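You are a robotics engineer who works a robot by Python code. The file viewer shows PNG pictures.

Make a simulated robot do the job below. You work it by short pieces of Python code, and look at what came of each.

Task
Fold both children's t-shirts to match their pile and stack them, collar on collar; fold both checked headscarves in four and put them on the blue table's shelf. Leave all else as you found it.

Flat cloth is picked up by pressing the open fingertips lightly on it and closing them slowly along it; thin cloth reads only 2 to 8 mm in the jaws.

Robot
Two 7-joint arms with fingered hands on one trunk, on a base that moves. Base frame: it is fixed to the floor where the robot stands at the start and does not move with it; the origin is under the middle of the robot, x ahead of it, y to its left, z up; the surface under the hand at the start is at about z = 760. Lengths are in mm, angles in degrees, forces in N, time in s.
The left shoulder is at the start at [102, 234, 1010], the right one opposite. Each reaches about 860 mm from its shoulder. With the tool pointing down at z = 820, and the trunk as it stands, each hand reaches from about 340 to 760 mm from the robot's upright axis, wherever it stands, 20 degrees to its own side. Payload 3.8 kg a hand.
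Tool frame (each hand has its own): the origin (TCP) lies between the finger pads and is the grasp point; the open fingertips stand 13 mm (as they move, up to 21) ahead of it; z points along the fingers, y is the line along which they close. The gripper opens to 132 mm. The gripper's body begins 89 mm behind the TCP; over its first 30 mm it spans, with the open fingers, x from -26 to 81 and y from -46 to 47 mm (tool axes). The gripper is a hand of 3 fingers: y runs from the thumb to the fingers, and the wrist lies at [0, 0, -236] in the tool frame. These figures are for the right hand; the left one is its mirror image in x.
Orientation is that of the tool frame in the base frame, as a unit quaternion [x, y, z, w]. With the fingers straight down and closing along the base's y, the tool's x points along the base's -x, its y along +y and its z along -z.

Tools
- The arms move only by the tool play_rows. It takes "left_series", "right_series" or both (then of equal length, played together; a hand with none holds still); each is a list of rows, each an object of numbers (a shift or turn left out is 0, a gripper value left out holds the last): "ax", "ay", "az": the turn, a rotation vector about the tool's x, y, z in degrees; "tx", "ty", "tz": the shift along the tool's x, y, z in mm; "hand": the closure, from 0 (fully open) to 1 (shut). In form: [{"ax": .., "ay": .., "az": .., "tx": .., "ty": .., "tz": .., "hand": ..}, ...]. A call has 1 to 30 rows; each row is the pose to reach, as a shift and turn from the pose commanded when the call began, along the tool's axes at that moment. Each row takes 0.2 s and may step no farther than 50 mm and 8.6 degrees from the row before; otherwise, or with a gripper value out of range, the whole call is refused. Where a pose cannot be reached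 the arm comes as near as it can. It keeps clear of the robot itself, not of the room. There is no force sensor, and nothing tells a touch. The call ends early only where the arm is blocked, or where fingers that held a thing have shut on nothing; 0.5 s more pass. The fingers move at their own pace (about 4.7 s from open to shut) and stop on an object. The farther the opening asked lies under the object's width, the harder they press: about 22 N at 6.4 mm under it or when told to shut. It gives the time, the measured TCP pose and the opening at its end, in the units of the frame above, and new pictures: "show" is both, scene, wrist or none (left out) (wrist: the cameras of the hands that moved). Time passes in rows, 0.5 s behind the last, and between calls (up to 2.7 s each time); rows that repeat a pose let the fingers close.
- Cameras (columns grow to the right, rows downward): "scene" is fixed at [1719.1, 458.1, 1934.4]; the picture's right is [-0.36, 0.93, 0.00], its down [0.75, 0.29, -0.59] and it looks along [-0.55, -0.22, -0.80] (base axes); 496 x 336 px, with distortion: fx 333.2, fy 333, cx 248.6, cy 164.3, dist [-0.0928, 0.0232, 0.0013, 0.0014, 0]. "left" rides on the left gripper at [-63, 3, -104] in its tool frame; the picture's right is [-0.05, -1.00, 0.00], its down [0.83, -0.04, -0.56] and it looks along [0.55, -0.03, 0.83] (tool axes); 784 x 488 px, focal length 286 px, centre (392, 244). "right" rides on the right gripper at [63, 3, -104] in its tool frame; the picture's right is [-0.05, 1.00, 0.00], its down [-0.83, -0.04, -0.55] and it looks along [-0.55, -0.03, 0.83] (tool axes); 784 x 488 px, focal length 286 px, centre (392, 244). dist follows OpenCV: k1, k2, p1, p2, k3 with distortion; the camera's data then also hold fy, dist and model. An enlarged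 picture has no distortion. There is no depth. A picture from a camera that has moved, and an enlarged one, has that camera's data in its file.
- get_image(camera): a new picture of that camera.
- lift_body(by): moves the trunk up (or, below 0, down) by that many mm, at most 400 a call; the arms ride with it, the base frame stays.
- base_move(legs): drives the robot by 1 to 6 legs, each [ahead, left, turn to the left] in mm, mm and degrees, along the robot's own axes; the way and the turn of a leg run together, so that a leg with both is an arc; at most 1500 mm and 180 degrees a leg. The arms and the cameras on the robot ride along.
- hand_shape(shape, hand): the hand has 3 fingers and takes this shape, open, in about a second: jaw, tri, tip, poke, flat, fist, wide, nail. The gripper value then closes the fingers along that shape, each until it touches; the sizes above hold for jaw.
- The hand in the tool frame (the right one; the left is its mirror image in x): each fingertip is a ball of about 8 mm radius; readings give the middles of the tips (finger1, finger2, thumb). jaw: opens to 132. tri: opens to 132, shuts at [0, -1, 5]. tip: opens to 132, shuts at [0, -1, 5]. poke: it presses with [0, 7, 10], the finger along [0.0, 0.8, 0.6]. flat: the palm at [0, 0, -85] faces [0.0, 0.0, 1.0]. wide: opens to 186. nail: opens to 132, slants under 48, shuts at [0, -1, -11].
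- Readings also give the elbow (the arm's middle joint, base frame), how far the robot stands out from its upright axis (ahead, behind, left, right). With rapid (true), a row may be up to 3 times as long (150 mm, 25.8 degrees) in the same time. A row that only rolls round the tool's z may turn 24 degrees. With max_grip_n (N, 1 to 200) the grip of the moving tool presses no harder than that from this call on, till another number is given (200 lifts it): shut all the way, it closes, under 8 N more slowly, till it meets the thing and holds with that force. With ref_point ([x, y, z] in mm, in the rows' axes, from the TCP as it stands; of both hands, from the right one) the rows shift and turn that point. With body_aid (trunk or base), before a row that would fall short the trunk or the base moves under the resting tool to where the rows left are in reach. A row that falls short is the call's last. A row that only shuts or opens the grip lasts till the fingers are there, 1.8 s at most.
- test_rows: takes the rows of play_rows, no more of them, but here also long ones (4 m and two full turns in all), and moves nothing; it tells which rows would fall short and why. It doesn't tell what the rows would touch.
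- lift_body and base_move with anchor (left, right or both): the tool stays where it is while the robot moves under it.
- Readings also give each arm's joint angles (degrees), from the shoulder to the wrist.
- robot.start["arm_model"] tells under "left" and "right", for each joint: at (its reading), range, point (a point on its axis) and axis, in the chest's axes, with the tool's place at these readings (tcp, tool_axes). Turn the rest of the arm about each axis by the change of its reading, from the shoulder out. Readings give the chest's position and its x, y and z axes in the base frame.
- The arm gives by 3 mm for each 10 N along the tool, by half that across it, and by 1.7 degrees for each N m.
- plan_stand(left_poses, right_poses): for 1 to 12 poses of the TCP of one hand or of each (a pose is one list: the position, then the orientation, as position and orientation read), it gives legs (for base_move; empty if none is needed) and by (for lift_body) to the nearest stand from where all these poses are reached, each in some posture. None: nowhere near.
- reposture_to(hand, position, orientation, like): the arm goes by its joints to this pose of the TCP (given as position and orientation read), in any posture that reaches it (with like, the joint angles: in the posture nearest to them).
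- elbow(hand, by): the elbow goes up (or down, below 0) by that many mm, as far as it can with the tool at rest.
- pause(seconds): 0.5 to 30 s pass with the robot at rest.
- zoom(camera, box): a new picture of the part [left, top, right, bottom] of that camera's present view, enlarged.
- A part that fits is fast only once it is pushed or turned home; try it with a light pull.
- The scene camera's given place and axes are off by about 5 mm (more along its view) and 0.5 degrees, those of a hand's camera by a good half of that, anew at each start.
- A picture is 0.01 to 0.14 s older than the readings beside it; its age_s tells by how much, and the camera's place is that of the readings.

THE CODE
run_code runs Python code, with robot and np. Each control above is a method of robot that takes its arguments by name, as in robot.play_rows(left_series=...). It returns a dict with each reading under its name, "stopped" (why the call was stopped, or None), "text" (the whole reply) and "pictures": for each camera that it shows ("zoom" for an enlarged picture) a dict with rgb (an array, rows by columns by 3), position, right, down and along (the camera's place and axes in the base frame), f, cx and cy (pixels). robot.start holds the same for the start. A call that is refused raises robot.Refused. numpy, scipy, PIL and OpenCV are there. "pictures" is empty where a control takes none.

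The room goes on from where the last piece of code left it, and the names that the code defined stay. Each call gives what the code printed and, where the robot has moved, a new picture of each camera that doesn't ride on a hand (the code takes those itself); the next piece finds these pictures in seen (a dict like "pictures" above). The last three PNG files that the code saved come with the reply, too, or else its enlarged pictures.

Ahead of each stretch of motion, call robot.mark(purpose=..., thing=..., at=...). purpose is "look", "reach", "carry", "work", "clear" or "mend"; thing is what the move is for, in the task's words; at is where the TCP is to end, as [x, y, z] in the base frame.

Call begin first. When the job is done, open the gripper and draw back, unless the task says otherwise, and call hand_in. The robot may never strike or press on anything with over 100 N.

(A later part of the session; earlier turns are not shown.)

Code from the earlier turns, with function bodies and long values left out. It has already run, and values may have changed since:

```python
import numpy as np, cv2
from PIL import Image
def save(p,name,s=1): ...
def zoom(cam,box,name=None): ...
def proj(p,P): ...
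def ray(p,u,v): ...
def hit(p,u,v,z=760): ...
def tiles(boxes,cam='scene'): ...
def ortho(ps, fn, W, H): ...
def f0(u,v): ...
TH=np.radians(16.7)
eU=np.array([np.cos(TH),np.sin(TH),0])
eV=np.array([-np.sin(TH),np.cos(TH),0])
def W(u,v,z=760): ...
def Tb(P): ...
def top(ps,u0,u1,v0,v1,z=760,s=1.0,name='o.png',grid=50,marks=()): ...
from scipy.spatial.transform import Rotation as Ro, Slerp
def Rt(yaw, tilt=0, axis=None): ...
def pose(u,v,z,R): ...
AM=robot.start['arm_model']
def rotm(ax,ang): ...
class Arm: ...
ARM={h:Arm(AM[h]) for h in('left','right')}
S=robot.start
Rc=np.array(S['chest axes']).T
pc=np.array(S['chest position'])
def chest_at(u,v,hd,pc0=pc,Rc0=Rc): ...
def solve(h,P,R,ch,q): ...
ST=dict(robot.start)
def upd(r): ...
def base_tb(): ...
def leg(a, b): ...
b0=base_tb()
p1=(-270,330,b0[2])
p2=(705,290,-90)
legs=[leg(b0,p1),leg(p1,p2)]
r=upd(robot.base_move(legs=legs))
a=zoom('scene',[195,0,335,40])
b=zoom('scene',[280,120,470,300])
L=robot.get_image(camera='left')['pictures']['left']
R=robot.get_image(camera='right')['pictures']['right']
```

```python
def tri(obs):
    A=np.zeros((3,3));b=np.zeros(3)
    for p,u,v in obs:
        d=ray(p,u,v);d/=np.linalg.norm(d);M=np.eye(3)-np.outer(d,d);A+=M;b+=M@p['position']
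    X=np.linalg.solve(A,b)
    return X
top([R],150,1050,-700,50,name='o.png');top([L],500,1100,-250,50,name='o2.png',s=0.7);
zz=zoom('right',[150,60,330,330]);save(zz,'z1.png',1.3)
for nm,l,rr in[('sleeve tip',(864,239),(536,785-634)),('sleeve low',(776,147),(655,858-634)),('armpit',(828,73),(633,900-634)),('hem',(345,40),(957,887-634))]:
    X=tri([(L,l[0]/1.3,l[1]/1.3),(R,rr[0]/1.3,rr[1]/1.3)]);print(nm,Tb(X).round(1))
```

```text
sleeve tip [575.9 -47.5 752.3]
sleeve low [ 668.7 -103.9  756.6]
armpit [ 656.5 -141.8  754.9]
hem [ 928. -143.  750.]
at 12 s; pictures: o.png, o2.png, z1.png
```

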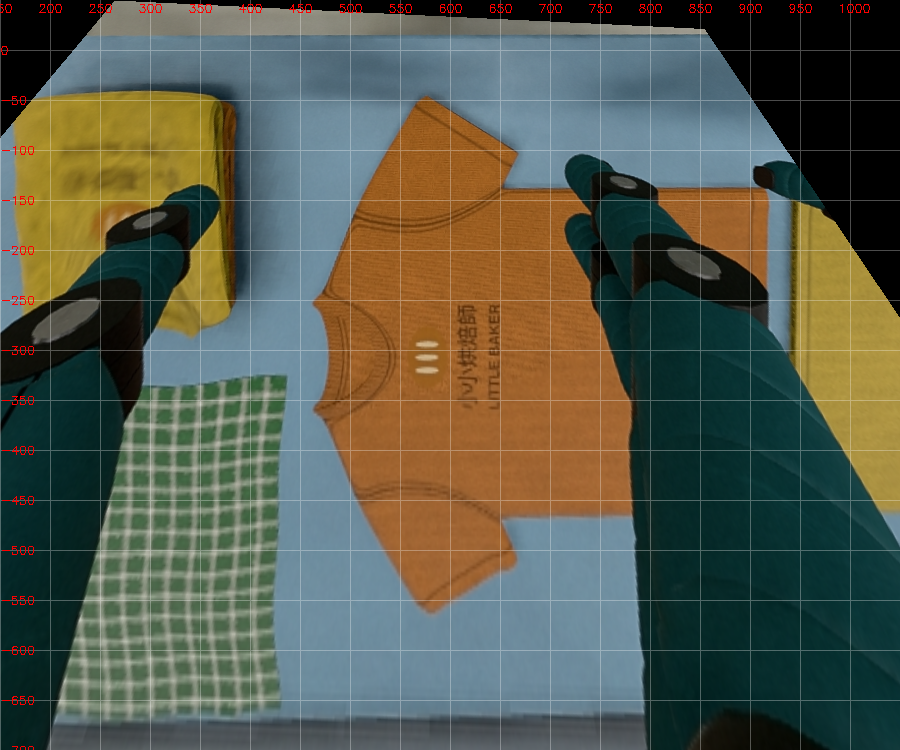

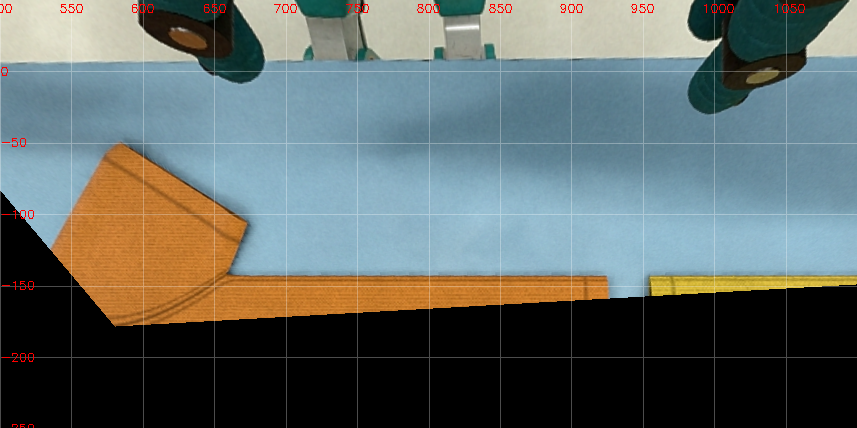

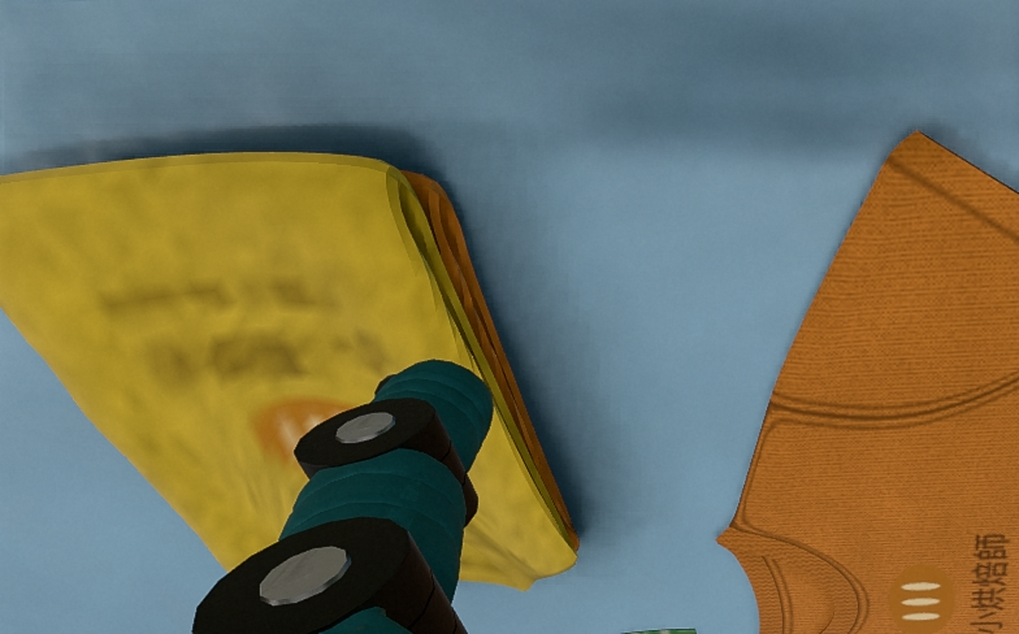

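```python
def chest(): return np.array(ST['chest position']),Ro.from_matrix(np.array(ST['chest axes'])).as_matrix()
ch=chest()
for M in (np.array(ST['chest axes']),np.array(ST['chest axes']).T):
    pp,RR=ARM['left'].fk(ST['left_joint angles']);print(M@pp+ch[0],ST['left_position'])
print(np.array(S['chest axes'])@ARM['left'].tcp+pc, np.array(S['chest axes']).T@ARM['left'].tcp+pc)
```

```text
[ 759.11171528  992.75674242 1047.23657032] [1033.8, 417.3, 902.8]
[1033.84816343  417.33518805  902.57292686] [1033.8, 417.3, 902.8]
[ 275.45189  128.3     1228.57327] [350.19251 128.3     902.63593]
at 12 s; pictures: none, as the robot has not moved
```

```python
def chest(): return np.array(ST['chest position']),Ro.from_matrix(np.array(ST['chest axes']).T).as_matrix()
ch=chest()
qL=np.array(ST['left_joint angles'])
pp,RR=ARM['right'].fk(qL);print(Tb(ch[1]@pp+ch[0]),(ch[1]@RR).round(2))
def track(h,q,seq,ch=None,verbose=True):
    ch=ch or chest();out=[]
    for P,R in seq:
        q,e=solve(h,P,R,ch,q);out.append((q,e))
        if verbose: print(h,Tb(P).round(),round(e),q.round().astype(int).tolist())
    return out
for h,u in(('left',897),('right',512)):
    q=np.array([115,66,-60,110,-75,100,60 if h=='left' else 60.])
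    track(h,q,[(W(u,v,z),Rt(90)) for v,z in[(-250,900),(-393,790),(-393,770),(-200,980),(-393,790),(-221,775),(-393,970),(-221,790)]])
```

```text
[575.01634609 -71.47397876 902.54808643] [[ 0.29 -0.96 -0.01]
 [-0.96 -0.29 -0.01]
 [ 0.    0.01 -1.  ]]
left [ 897. -250.  900.] 0 [118, 69, -61, 99, -80, 104, 59]
left [ 897. -393.  790.] 0 [114, 48, -68, 57, -93, 94, 34]
left [ 897. -393.  770.] 0 [112, 48, -69, 57, -93, 92, 34]
left [ 897. -200.  980.] 0 [129, 73, -62, 103, -69, 109, 65]
left [ 897. -393.  790.] 0 [115, 49, -72, 57, -90, 92, 34]
left [ 897. -221.  775.] 0 [107, 71, -69, 111, -88, 88, 64]
left [ 897. -393.  970.] 0 [134, 45, -70, 39, -88, 109, 25]
left [ 897. -221.  790.] 0 [107, 71, -67, 111, -87, 90, 64]
right [ 512. -250.  900.] 0 [118, 69, -61, 99, -80, 104, 60]
right [ 512. -393.  790.] 0 [114, 49, -68, 58, -93, 94, 35]
right [ 512. -393.  770.] 0 [112, 48, -69, 58, -93, 92, 34]
right [ 512. -200.  980.] 0 [125, 71, -56, 104, -70, 112, 67]
right [ 512. -393.  790.] 0 [113, 48, -67, 58, -94, 94, 34]
right [ 512. -221.  775.] 0 [103, 70, -63, 111, -90, 92, 65]
right [ 512. -393.  970.] 0 [132, 45, -66, 40, -92, 111, 26]
right [ 512. -221.  790.] 0 [103, 70, -61, 111, -89, 94, 65]
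at 12 s; pictures: none, as the robot has not moved
```

```python
CMD={}
def meas(h): return np.array(ST[h+'_position']),Ro.from_quat(ST[h+'_orientation']).as_matrix()
def sync(h=None):
    for k in ([h] if h else ['left','right']): CMD[k]=meas(k)
sync()
P=W(512,-250,900);R_=Rt(90)
robot.mark(purpose='reach',thing="orange children's t-shirt, far shoulder",at=W(512,-393,785).tolist())
r=upd(robot.reposture_to(hand='right',position=P.tolist(),orientation=Ro.from_matrix(R_).as_quat().tolist(),like=[118,69,-61,99,-80,104,60]))
print(r['text']);sync()
R=robot.get_image(camera='right')['pictures']['right'];save(R,'R.png',1.5)
top([R],400,1300,-700,50,name='o.png');
```

```text
time: 15.9
left_position: [1034.2, 417.2, 902.8]
left_orientation: [0.595, 0.803, 0.002, 0.004]
left_finger_gap: 131.9
left_shape: jaw
left_fingertips: [[-11.8, 73.9, 5.2], [11.5, 74.1, 5.1], [0.0, -75.2, 4.4]]
left_joint angles: [118.2, 66.5, -51.9, 133.7, -67.1, 102.4, 8.1]
left_elbow: [1314.0, 487.8, 1066.1]
right_position: [779.1, 153.9, 899.7]
right_orientation: [-0.145, 0.989, -0.001, 0.0]
right_finger_gap: 131.9
right_shape: jaw
right_fingertips: [[11.9, 73.6, 5.0], [-11.8, 73.8, 4.7], [-0.2, -75.1, 4.2]]
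right_joint angles: [119.9, 69.7, -64.8, 99.6, -78.4, 101.5, 59.5]
right_elbow: [504.1, 251.9, 1070.9]
trunk travel left (down, up): [-305.0, 177.0]
robot x, y, heading: [810.3, 716.3, -73.3]
stands out: [620.0, 290.0, 490.0, 490.0]
chest position: [825.5, 663.1, 1006.7]
chest axes: [[0.2459, -0.8098, -0.5326], [0.9568, 0.2906, -0.0001], [0.1549, -0.5096, 0.8463]]
at 16 s; pictures: scene, R.png, o.png
```

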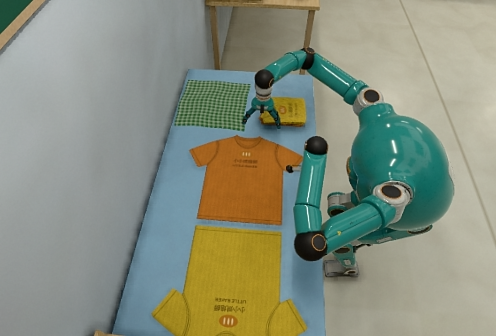

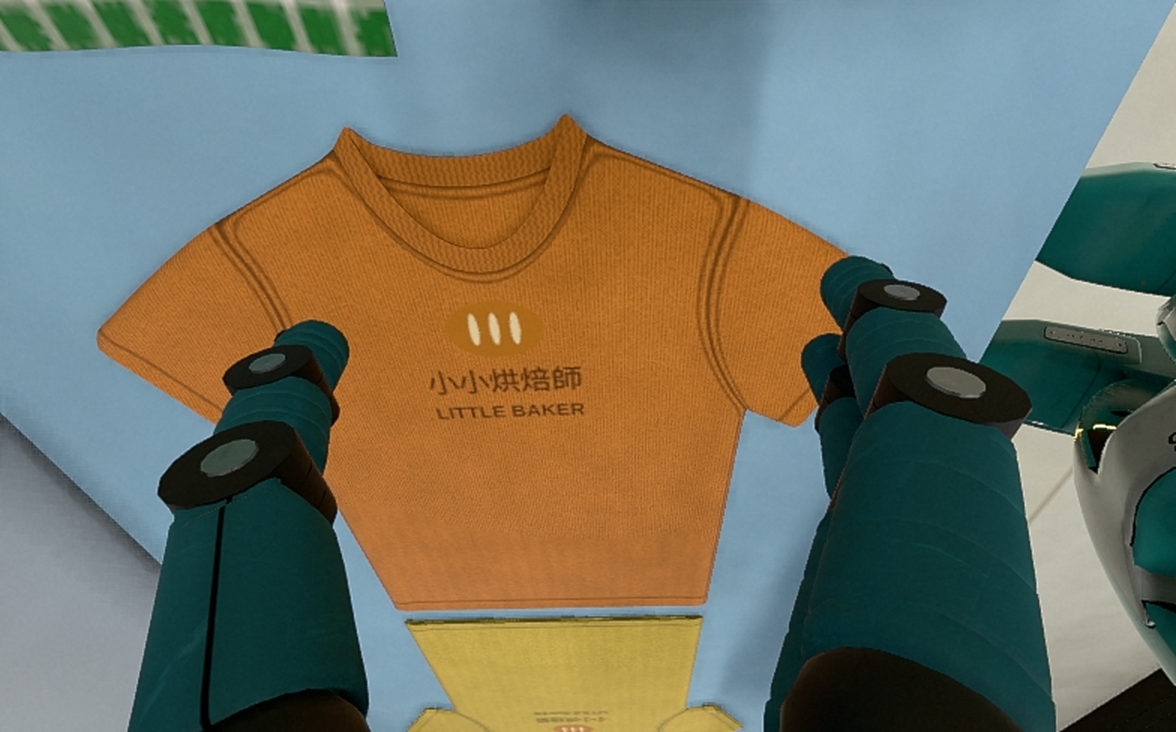

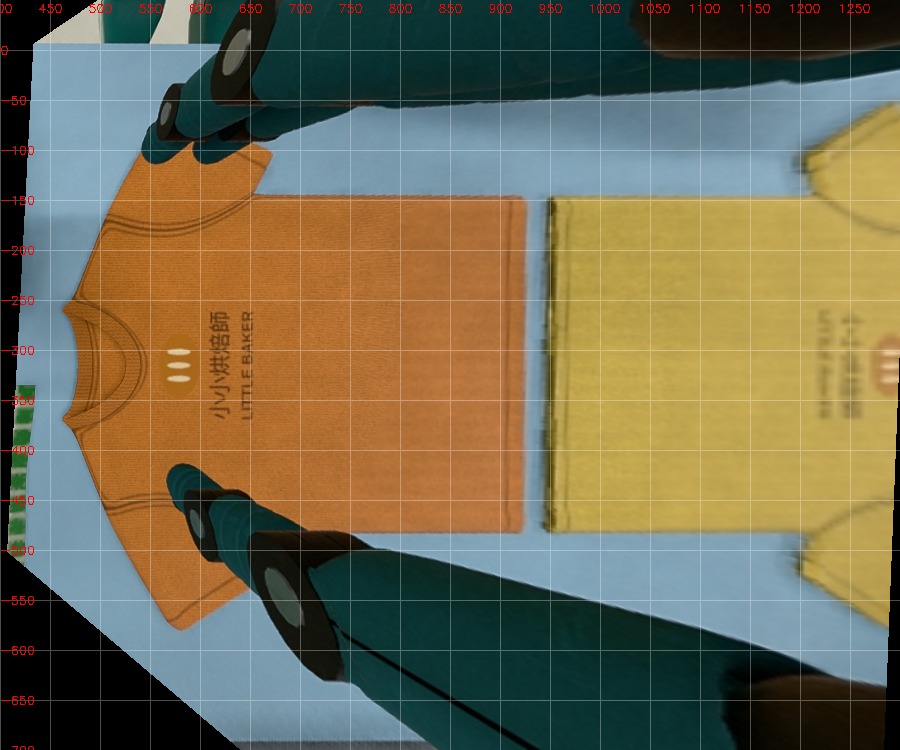

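```python
save(zoom('right',[250,380,390,440]),'z1.png',1.5)
save(zoom('right',[210,60,410,200]),'z2.png',1.5)
save(zoom('left',[150,0,300,60]),'z3.png',1.5)
```

```text
at 16 s; pictures: z1.png, z2.png, z3.png
```

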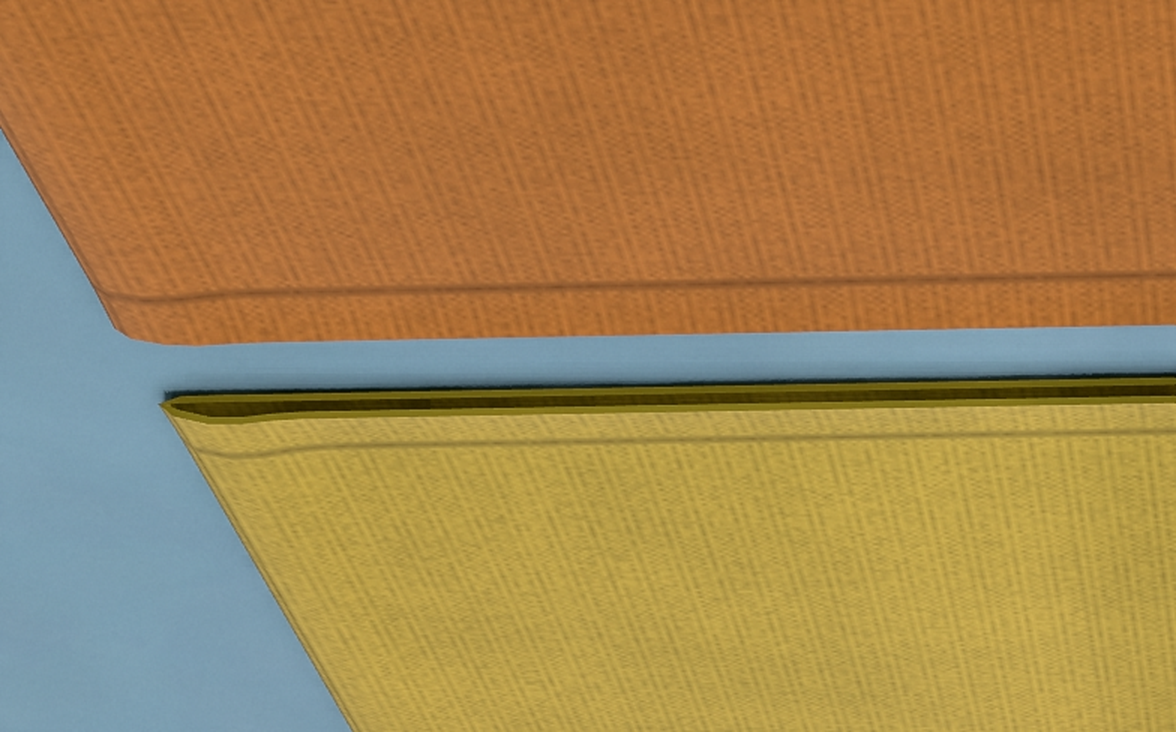

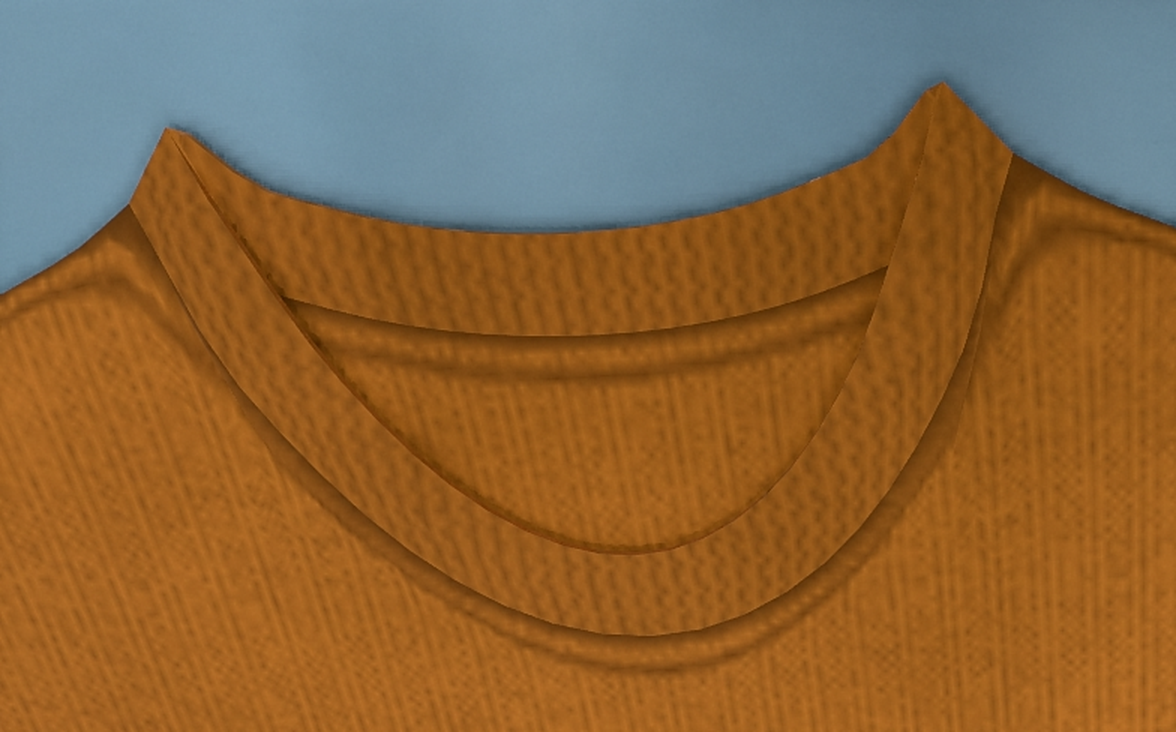

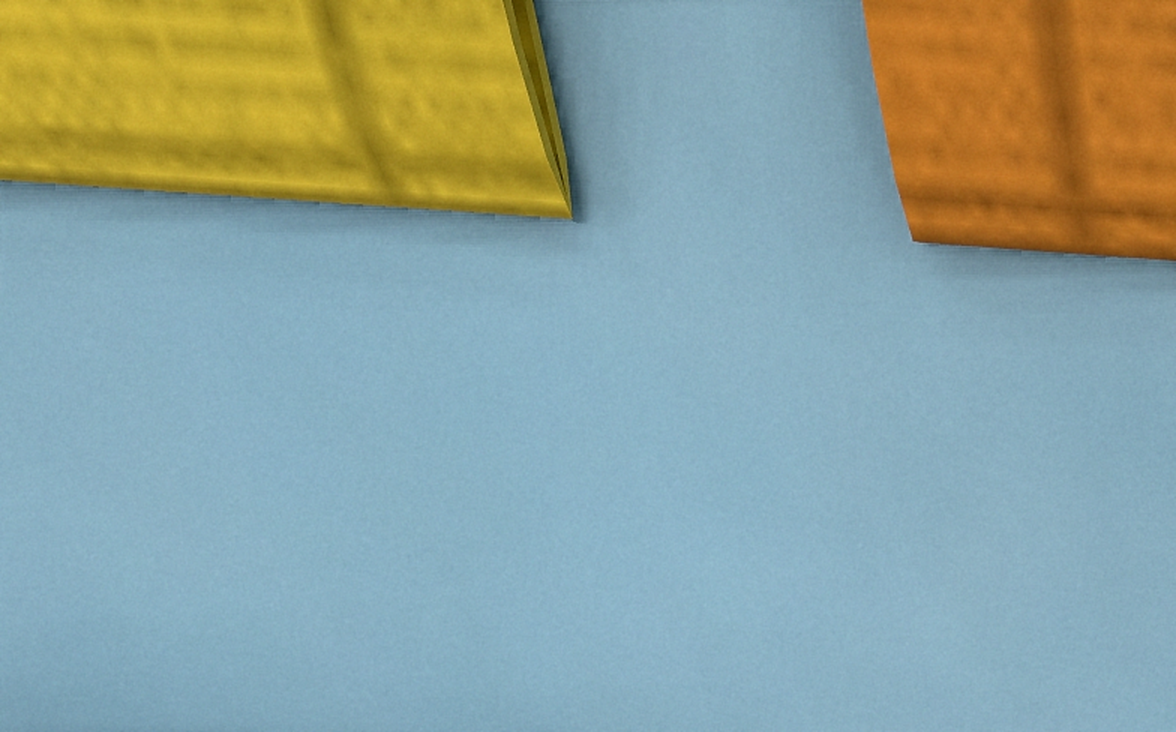

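```python
HC={'left':0.0,'right':0.0}
def to_rows(h,seq):
    P0,R0=CMD[h];rows=[]
    for P,R,c in seq:
        t=R0.T@(np.asarray(P)-P0);a=np.degrees(Ro.from_matrix(R0.T@R).as_rotvec())
        d=dict(tx=float(t[0]),ty=float(t[1]),tz=float(t[2]),ax=float(a[0]),ay=float(a[1]),az=float(a[2]))
        if c is not None: d['hand']=float(np.clip(c,0,1))
        rows.append(d)
    return rows
def brief():
    for h in('left','right'):
        P,R=meas(h);e=P-CMD[h][0]
        print(h,'uvz',Tb(P).round(1),'err',np.array([e@eU,e@eV,e[2]]).round(1),'ang',round(np.degrees(Ro.from_matrix(R@CMD[h][1].T).magnitude()),1),'gap',ST[h+'_finger_gap'],'tips',ST[h+'_fingertips'],'q',np.round(ST[h+'_joint angles']).astype(int).tolist())
    print('t',ST['time'],'base',base_tb().round(1),'chest z',ST['chest position'][2])
def test(left=None,right=None):
    kw={}
    if left: kw['left_series']=to_rows('left',left)
    if right: kw['right_series']=to_rows('right',right)
    r=robot.test_rows(**kw);print(r['text']);return r
def play(left=None,right=None,quiet=False,**kw0):
    n=max(len(left or []),len(right or []))
    if left: left=left+[left[-1]]*(n-len(left))
    if right: right=right+[right[-1]]*(n-len(right))
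    nch=int(np.ceil(n/30));sz=int(np.ceil(n/nch))
    for i in range(0,n,sz):
        kw=dict(kw0)
        if left: kw['left_series']=to_rows('left',left[i:i+sz])
        if right: kw['right_series']=to_rows('right',right[i:i+sz])
        r=upd(robot.play_rows(**kw))
        extra={k:v for k,v in r.items() if k not in robot.start}
        for h,s in(('left',left),('right',right)):
            if s:
                e=s[i:i+sz][-1];CMD[h]=(np.array(e[0]),e[1])
                if e[2] is not None: HC[h]=e[2]
        if r['stopped'] or extra:
            print('STOPPED',r['stopped'],extra)
            if r['stopped']: brief();raise RuntimeError('stopped')
    if not quiet: brief()
    return r
def ease(t): return t*t*(3-2*t)
def path(h,wps,n,c=None,smooth=True,cend=1.0):
    # wps: list of (P,R) after the current commanded pose; spline through them, n rows
    from scipy.interpolate import PchipInterpolator
    Ps=np.array([CMD[h][0]]+[w[0] for w in wps]);Rs=Ro.from_matrix([CMD[h][1]]+[w[1] for w in wps])
    d=np.linalg.norm(np.diff(Ps,axis=0),axis=1);da=np.degrees((Rs[1:]*Rs[:-1].inv()).magnitude())
    s=np.r_[0,np.cumsum(np.maximum(np.maximum(d,da*5),1e-3))];s/=s[-1]
    t=np.arange(1,n+1)/n
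    tt=0.5*t+0.5*ease(t) if smooth else t
    tt=np.clip(tt,0,1)
    Pi=PchipInterpolator(s,Ps)(tt);Ri=Slerp(s,Rs)(tt).as_matrix()
    cs=[None]*n if c is None else [HC[h]+(c-HC[h])*min(1,x/cend) for x in t]
    return [(Pi[i],Ri[i],cs[i]) for i in range(n)]
def cams(s=1.0,name='LR.png'):
    global L,R
    L=robot.get_image(camera='left')['pictures']['left'];R=robot.get_image(camera='right')['pictures']['right']
    save(np.vstack([L['rgb'],R['rgb']]),name,s)
lp=path('left',[(W(885,-300,860),Rt(70)),(W(898,-398,795),Rt(90))],16,c=0.58,cend=0.9)
rp=path('right',[(W(510,-370,850),Rt(90)),(W(510,-398,795),Rt(90))],16,c=0.58,cend=0.9)
test(lp,rp)
robot.mark(purpose='reach',thing="orange children's t-shirt, far fold line",at=W(898,-398,780).tolist())
play(lp,rp);cams(1.3)
```

```text
every row is in reach
left fingertips at the last pose, as now bent (base frame): [[1181.0, 197.0, 790.0], [1158.0, 190.0, 790.0], [1213.0, 51.0, 790.0]]
right fingertips at the last pose, as now bent (base frame): [[787.0, 79.0, 790.0], [810.0, 86.0, 790.0], [842.0, -61.0, 791.0]]
STOPPED None {"left joints allow a turn about the tool's z of": [200.0, -140.0], "right joints allow a turn about the tool's z of": [140.0, -200.0]}
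left uvz [ 898.8 -397.8  794. ] err [ 0.8  0.2 -1. ] ang 0.3 gap 54.7 tips [[-11.5, 35.1, 4.8], [12.2, 34.3, 4.5], [0.0, -37.1, 4.5]] q [114, 47, -66, 54, -94, 95, 32]
right uvz [ 510.2 -397.7  794.8] err [ 0.2  0.3 -0.2] ang 0.4 gap 55.1 tips [[12.1, 36.0, 5.5], [-12.2, 36.5, 5.5], [-0.1, -35.5, 4.4]] q [116, 49, -71, 56, -91, 93, 33]
t 19.8 base [703.4 280.  -90. ] chest z 1006.7
at 20 s; pictures: scene, LR.png
```

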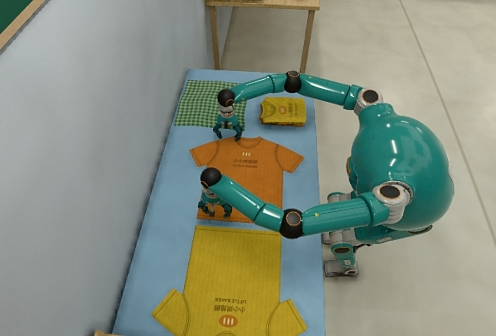

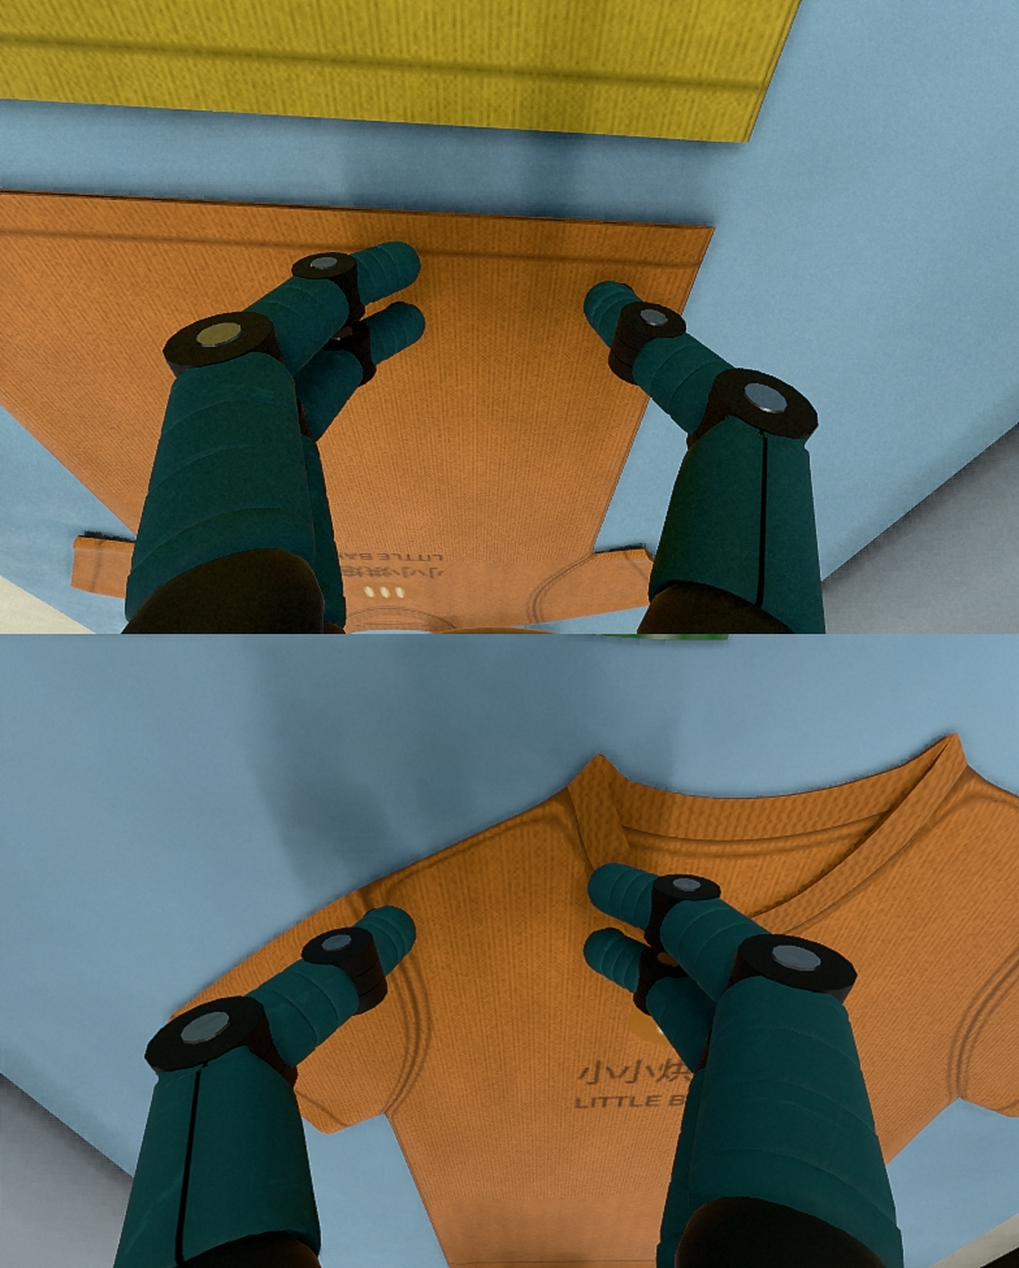

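```python
def tips(h):
    P,R=meas(h);return [Tb(P+R@np.array(t)) for t in ST[h+'_fingertips']]
a=top([L],780,1000,-520,-260,z=765,s=0.4,name='a.png',marks=tips('left'))
b=top([R],420,640,-520,-260,z=765,s=0.4,name='b.png',marks=tips('right'))
save(np.hstack([np.array(Image.open('b.png')),np.array(Image.open('a.png'))]),'o.png')
# triangulate collar tips between the two right-camera places
Rprev=dict(R);
print(Tb(hit(R,600/1.3,(754-634)/1.3,763)),Tb(hit(R,956/1.3,(734-634)/1.3,763)))
print(Tb(hit(L,714/1.3,228/1.3,763)),Tb(hit(L,748/1.3,142/1.3,763)))
import os; os.remove('a.png');os.remove('b.png')
```

```text
[ 462.05810218 -366.90239985  763.        ] [ 462.26604607 -256.72819733  763.        ]
[ 915.69187987 -474.50887538  763.        ] [ 945.4522036  -475.01125925  763.        ]
at 20 s; pictures: o.png
```

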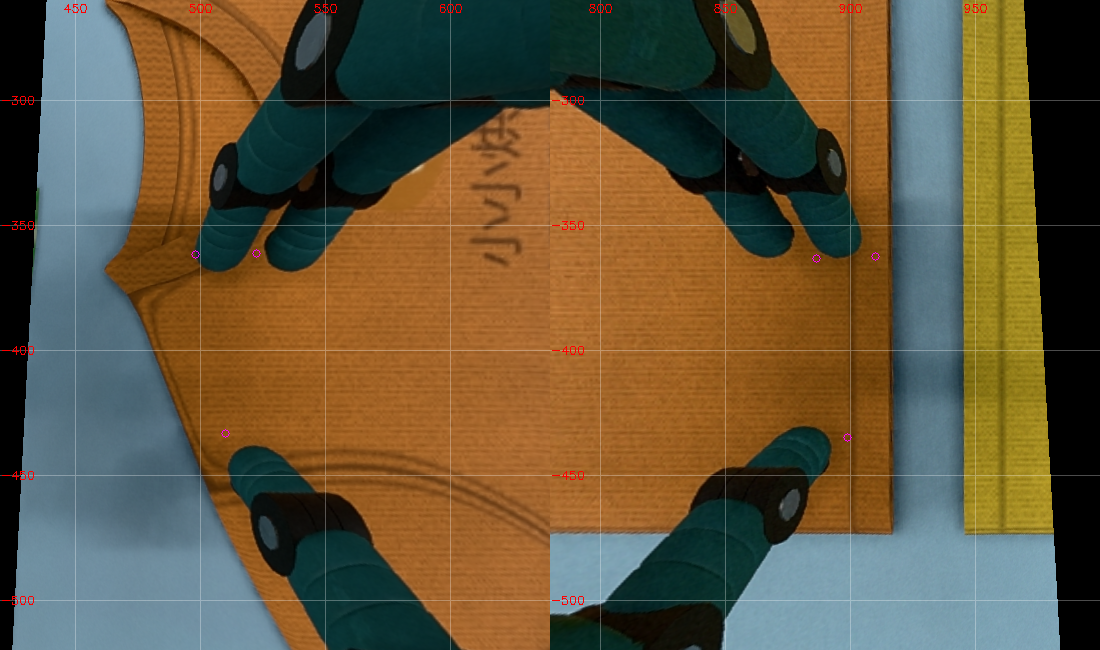

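```python
_play=play
def play(left=None,right=None,quiet=False,**kw0):
    n=max(len(left or []),len(right or []))
    if left: left=left+[left[-1]]*(n-len(left))
    if right: right=right+[right[-1]]*(n-len(right))
    nch=int(np.ceil(n/30));sz=int(np.ceil(n/nch))
    for i in range(0,n,sz):
        kw=dict(kw0)
        if left: kw['left_series']=to_rows('left',left[i:i+sz])
        if right: kw['right_series']=to_rows('right',right[i:i+sz])
        r=upd(robot.play_rows(**kw))
        extra={k:v for k,v in r.items() if k not in robot.start and 'allow a turn' not in k}
        for h,s in(('left',left),('right',right)):
            if s:
                e=s[i:i+sz][-1];CMD[h]=(np.array(e[0]),e[1])
                if e[2] is not None: HC[h]=e[2]
        if r['stopped'] or extra:
            print('NOTE',r['stopped'],extra)
            if r['stopped']: brief();raise RuntimeError('stopped')
    if not quiet: brief()
    return r
lp=path('left',[(W(895,-397,774),Rt(90))],4)
rp=path('right',[(W(511,-397,774),Rt(90))],4)
play(lp,rp);cams(1.3)
```

```text
left uvz [ 894.9 -396.5  776.9] err [-0.1  0.5  2.9] ang 0.3 gap 54.7 tips [[-11.5, 35.1, 4.8], [12.2, 34.3, 4.5], [0.0, -37.1, 4.5]] q [112, 47, -67, 55, -94, 93, 33]
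right uvz [ 512.  -397.2  776.1] err [ 1.  -0.2  2.1] ang 0.4 gap 55.5 tips [[12.1, 36.0, 5.5], [-12.2, 36.5, 5.5], [-0.6, -37.2, 4.2]] q [114, 48, -71, 55, -91, 91, 33]
t 21.1 base [703.4 279.9 -90. ] chest z 1006.9
at 21 s; pictures: scene, LR.png
```

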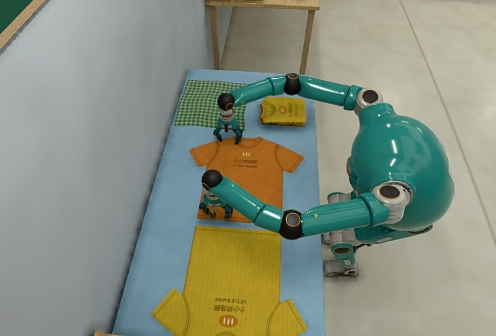

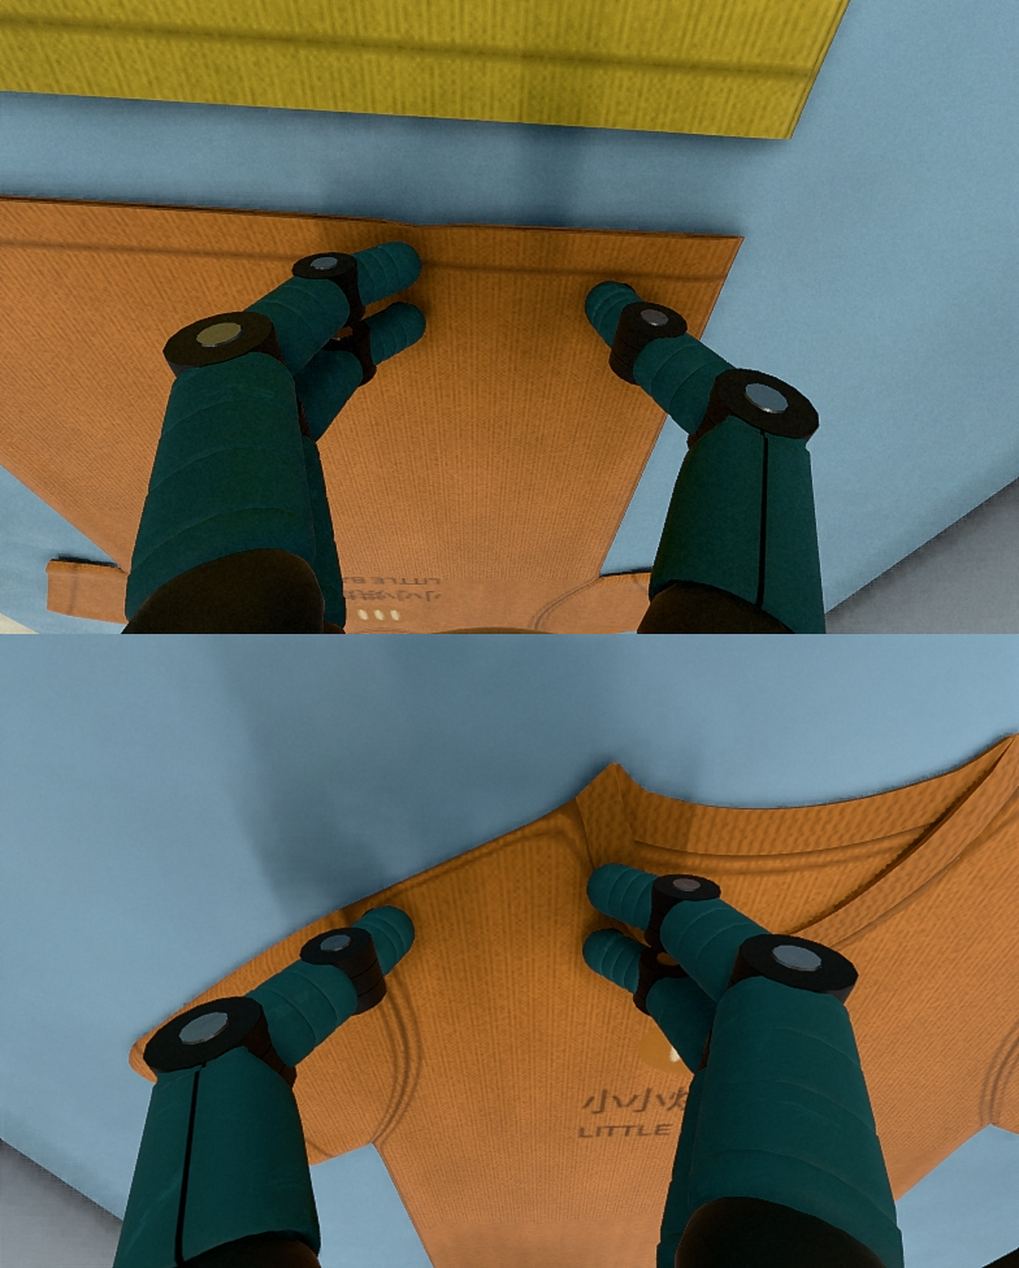

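```python
robot.mark(purpose='work',thing="fold the orange t-shirt's far side under",at=W(895,-397,800).tolist())
lp=path('left',[(W(895,-397,775),Rt(90))],13,c=1.0,cend=0.85)
rp=path('right',[(W(511,-397,774.5),Rt(90))],13,c=1.0,cend=0.85)
play(lp,rp);cams(1.3)
```

```text
left uvz [ 895.  -396.5  775.8] err [0.  0.5 0.8] ang 0.3 gap 7.2 tips [[-12.5, 7.8, 2.9], [12.2, 7.7, 3.4], [0.3, -6.2, 0.8]] q [112, 47, -67, 55, -94, 93, 33]
right uvz [ 511.8 -396.7  774.8] err [0.8 0.3 0.3] ang 0.4 gap 9.9 tips [[11.9, 9.0, 3.8], [-12.2, 7.2, 3.7], [0.8, -6.5, 1.4]] q [114, 48, -71, 56, -91, 91, 33]
t 25.0 base [703.4 279.9 -90. ] chest z 1006.8
at 25 s; pictures: scene, LR.png
```

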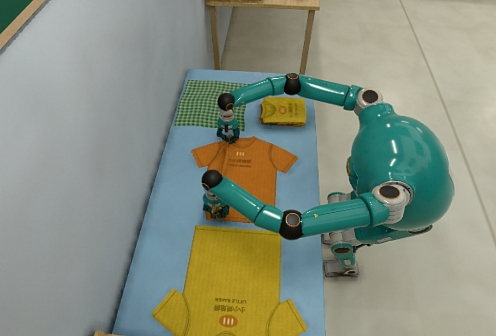

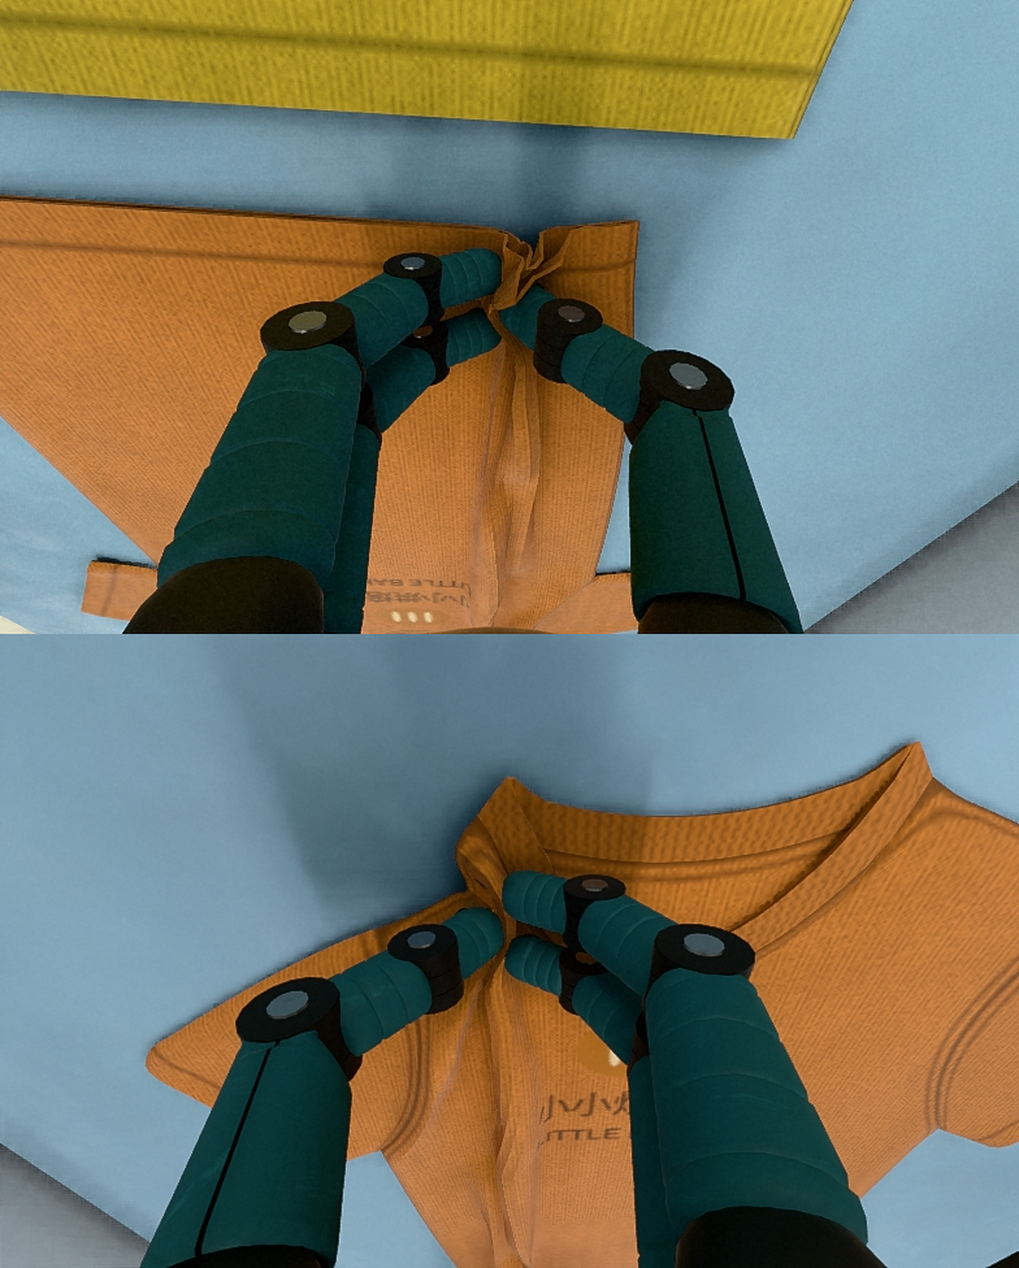

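```python
def both(wps,uL,uR,n,c=None,**kw):
    # wps: (v,z,R,spread)
    lp=path('left',[(W(uL+s,v,z),Rr) for v,z,Rr,s in wps],n,c=c,**kw)
    rp=path('right',[(W(uR-s,v,z),Rr) for v,z,Rr,s in wps],n,c=c,**kw)
    return lp,rp
R90=Rt(90)
lp,rp=both([(-385,805,R90,1),(-335,870,R90,2),(-255,940,R90,3)],895,511,13)
play(lp,rp);cams(1.3)
save(zoom('scene',[170,110,330,240]),'z1.png',2)
```

```text
left uvz [ 897.9 -254.8  939.7] err [-0.1  0.2 -0.3] ang 0.3 gap 5.7 tips [[-11.6, 7.7, 4.6], [12.2, 7.2, 3.8], [0.2, -6.3, 2.0]] q [127, 69, -68, 95, -74, 104, 57]
right uvz [ 508.1 -255.5  939.7] err [ 0.1 -0.5 -0.3] ang 0.3 gap 9.9 tips [[11.9, 9.0, 3.8], [-12.2, 7.2, 3.7], [0.8, -6.5, 1.4]] q [127, 70, -68, 95, -74, 104, 57]
t 28.1 base [703.4 279.9 -90. ] chest z 1005.8
at 29 s; pictures: scene, LR.png, z1.png
```

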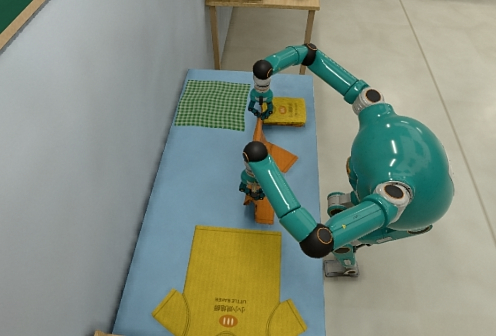

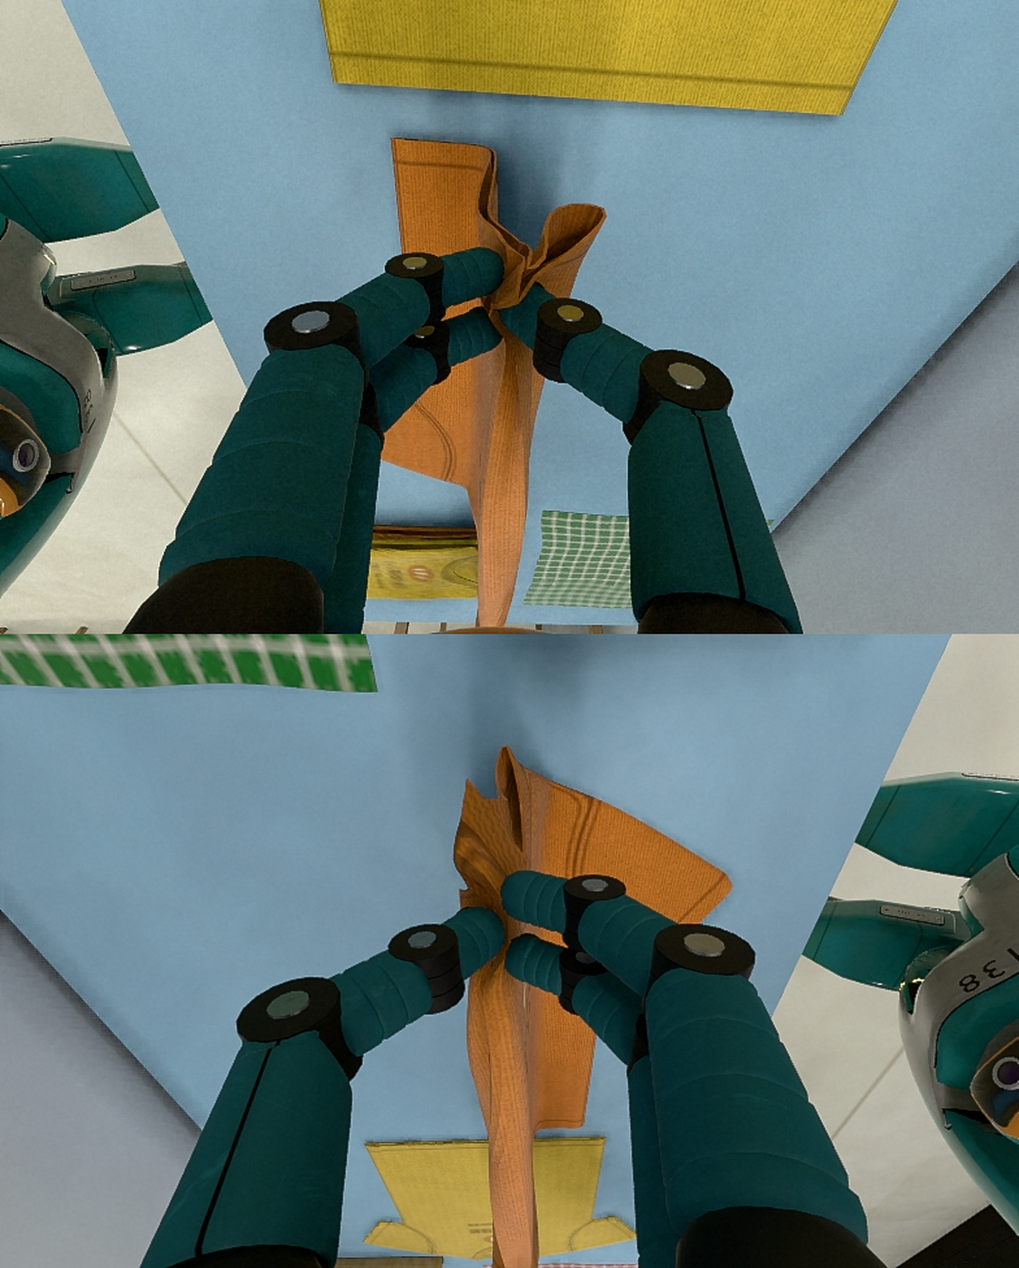

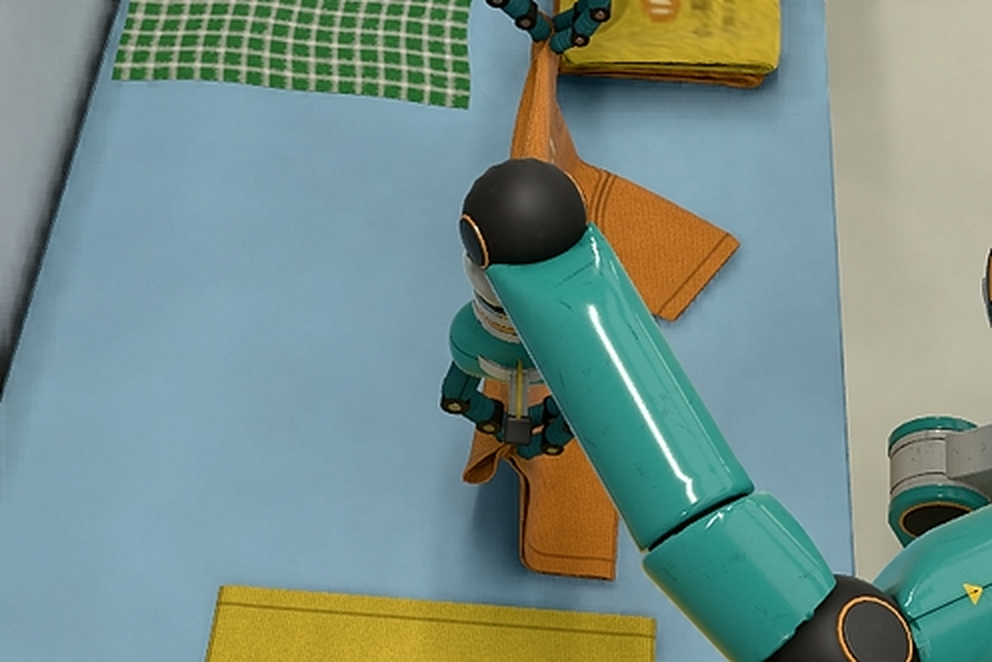

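```python
save(zoom('right',[250,380,520,488]),'z2.png',1.3)
lp,rp=both([(-295,912,R90,3),(-345,855,R90,3),(-382,812,R90,3),(-432,797,R90,3)],895,511,16)
test(lp,rp)
play(lp,rp);cams(1.3)
save(zoom('scene',[170,110,330,240]),'z1.png',2)
```

```text
every row is in reach
left fingertips at the last pose, as now bent (base frame): [[1210.0, 101.0, 792.0], [1187.0, 94.0, 792.0], [1203.0, 84.0, 794.0]]
right fingertips at the last pose, as now bent (base frame): [[814.0, -17.0, 794.0], [837.0, -11.0, 794.0], [830.0, -29.0, 796.0]]
left uvz [ 897.4 -431.4  796. ] err [-0.6  0.6 -1. ] ang 0.1 gap 5.7 tips [[-11.6, 7.7, 4.6], [12.2, 7.2, 3.8], [0.2, -6.3, 2.0]] q [120, 38, -76, 33, -89, 92, 21]
right uvz [ 508.8 -432.4  796.6] err [ 0.8 -0.4 -0.4] ang 0.3 gap 9.9 tips [[11.9, 9.0, 3.8], [-12.2, 7.2, 3.7], [0.8, -6.5, 1.4]] q [120, 39, -75, 34, -89, 92, 21]
t 32.5 base [703.4 279.9 -90. ] chest z 1005.9
at 33 s; pictures: scene, z2.png, LR.png, z1.png
```

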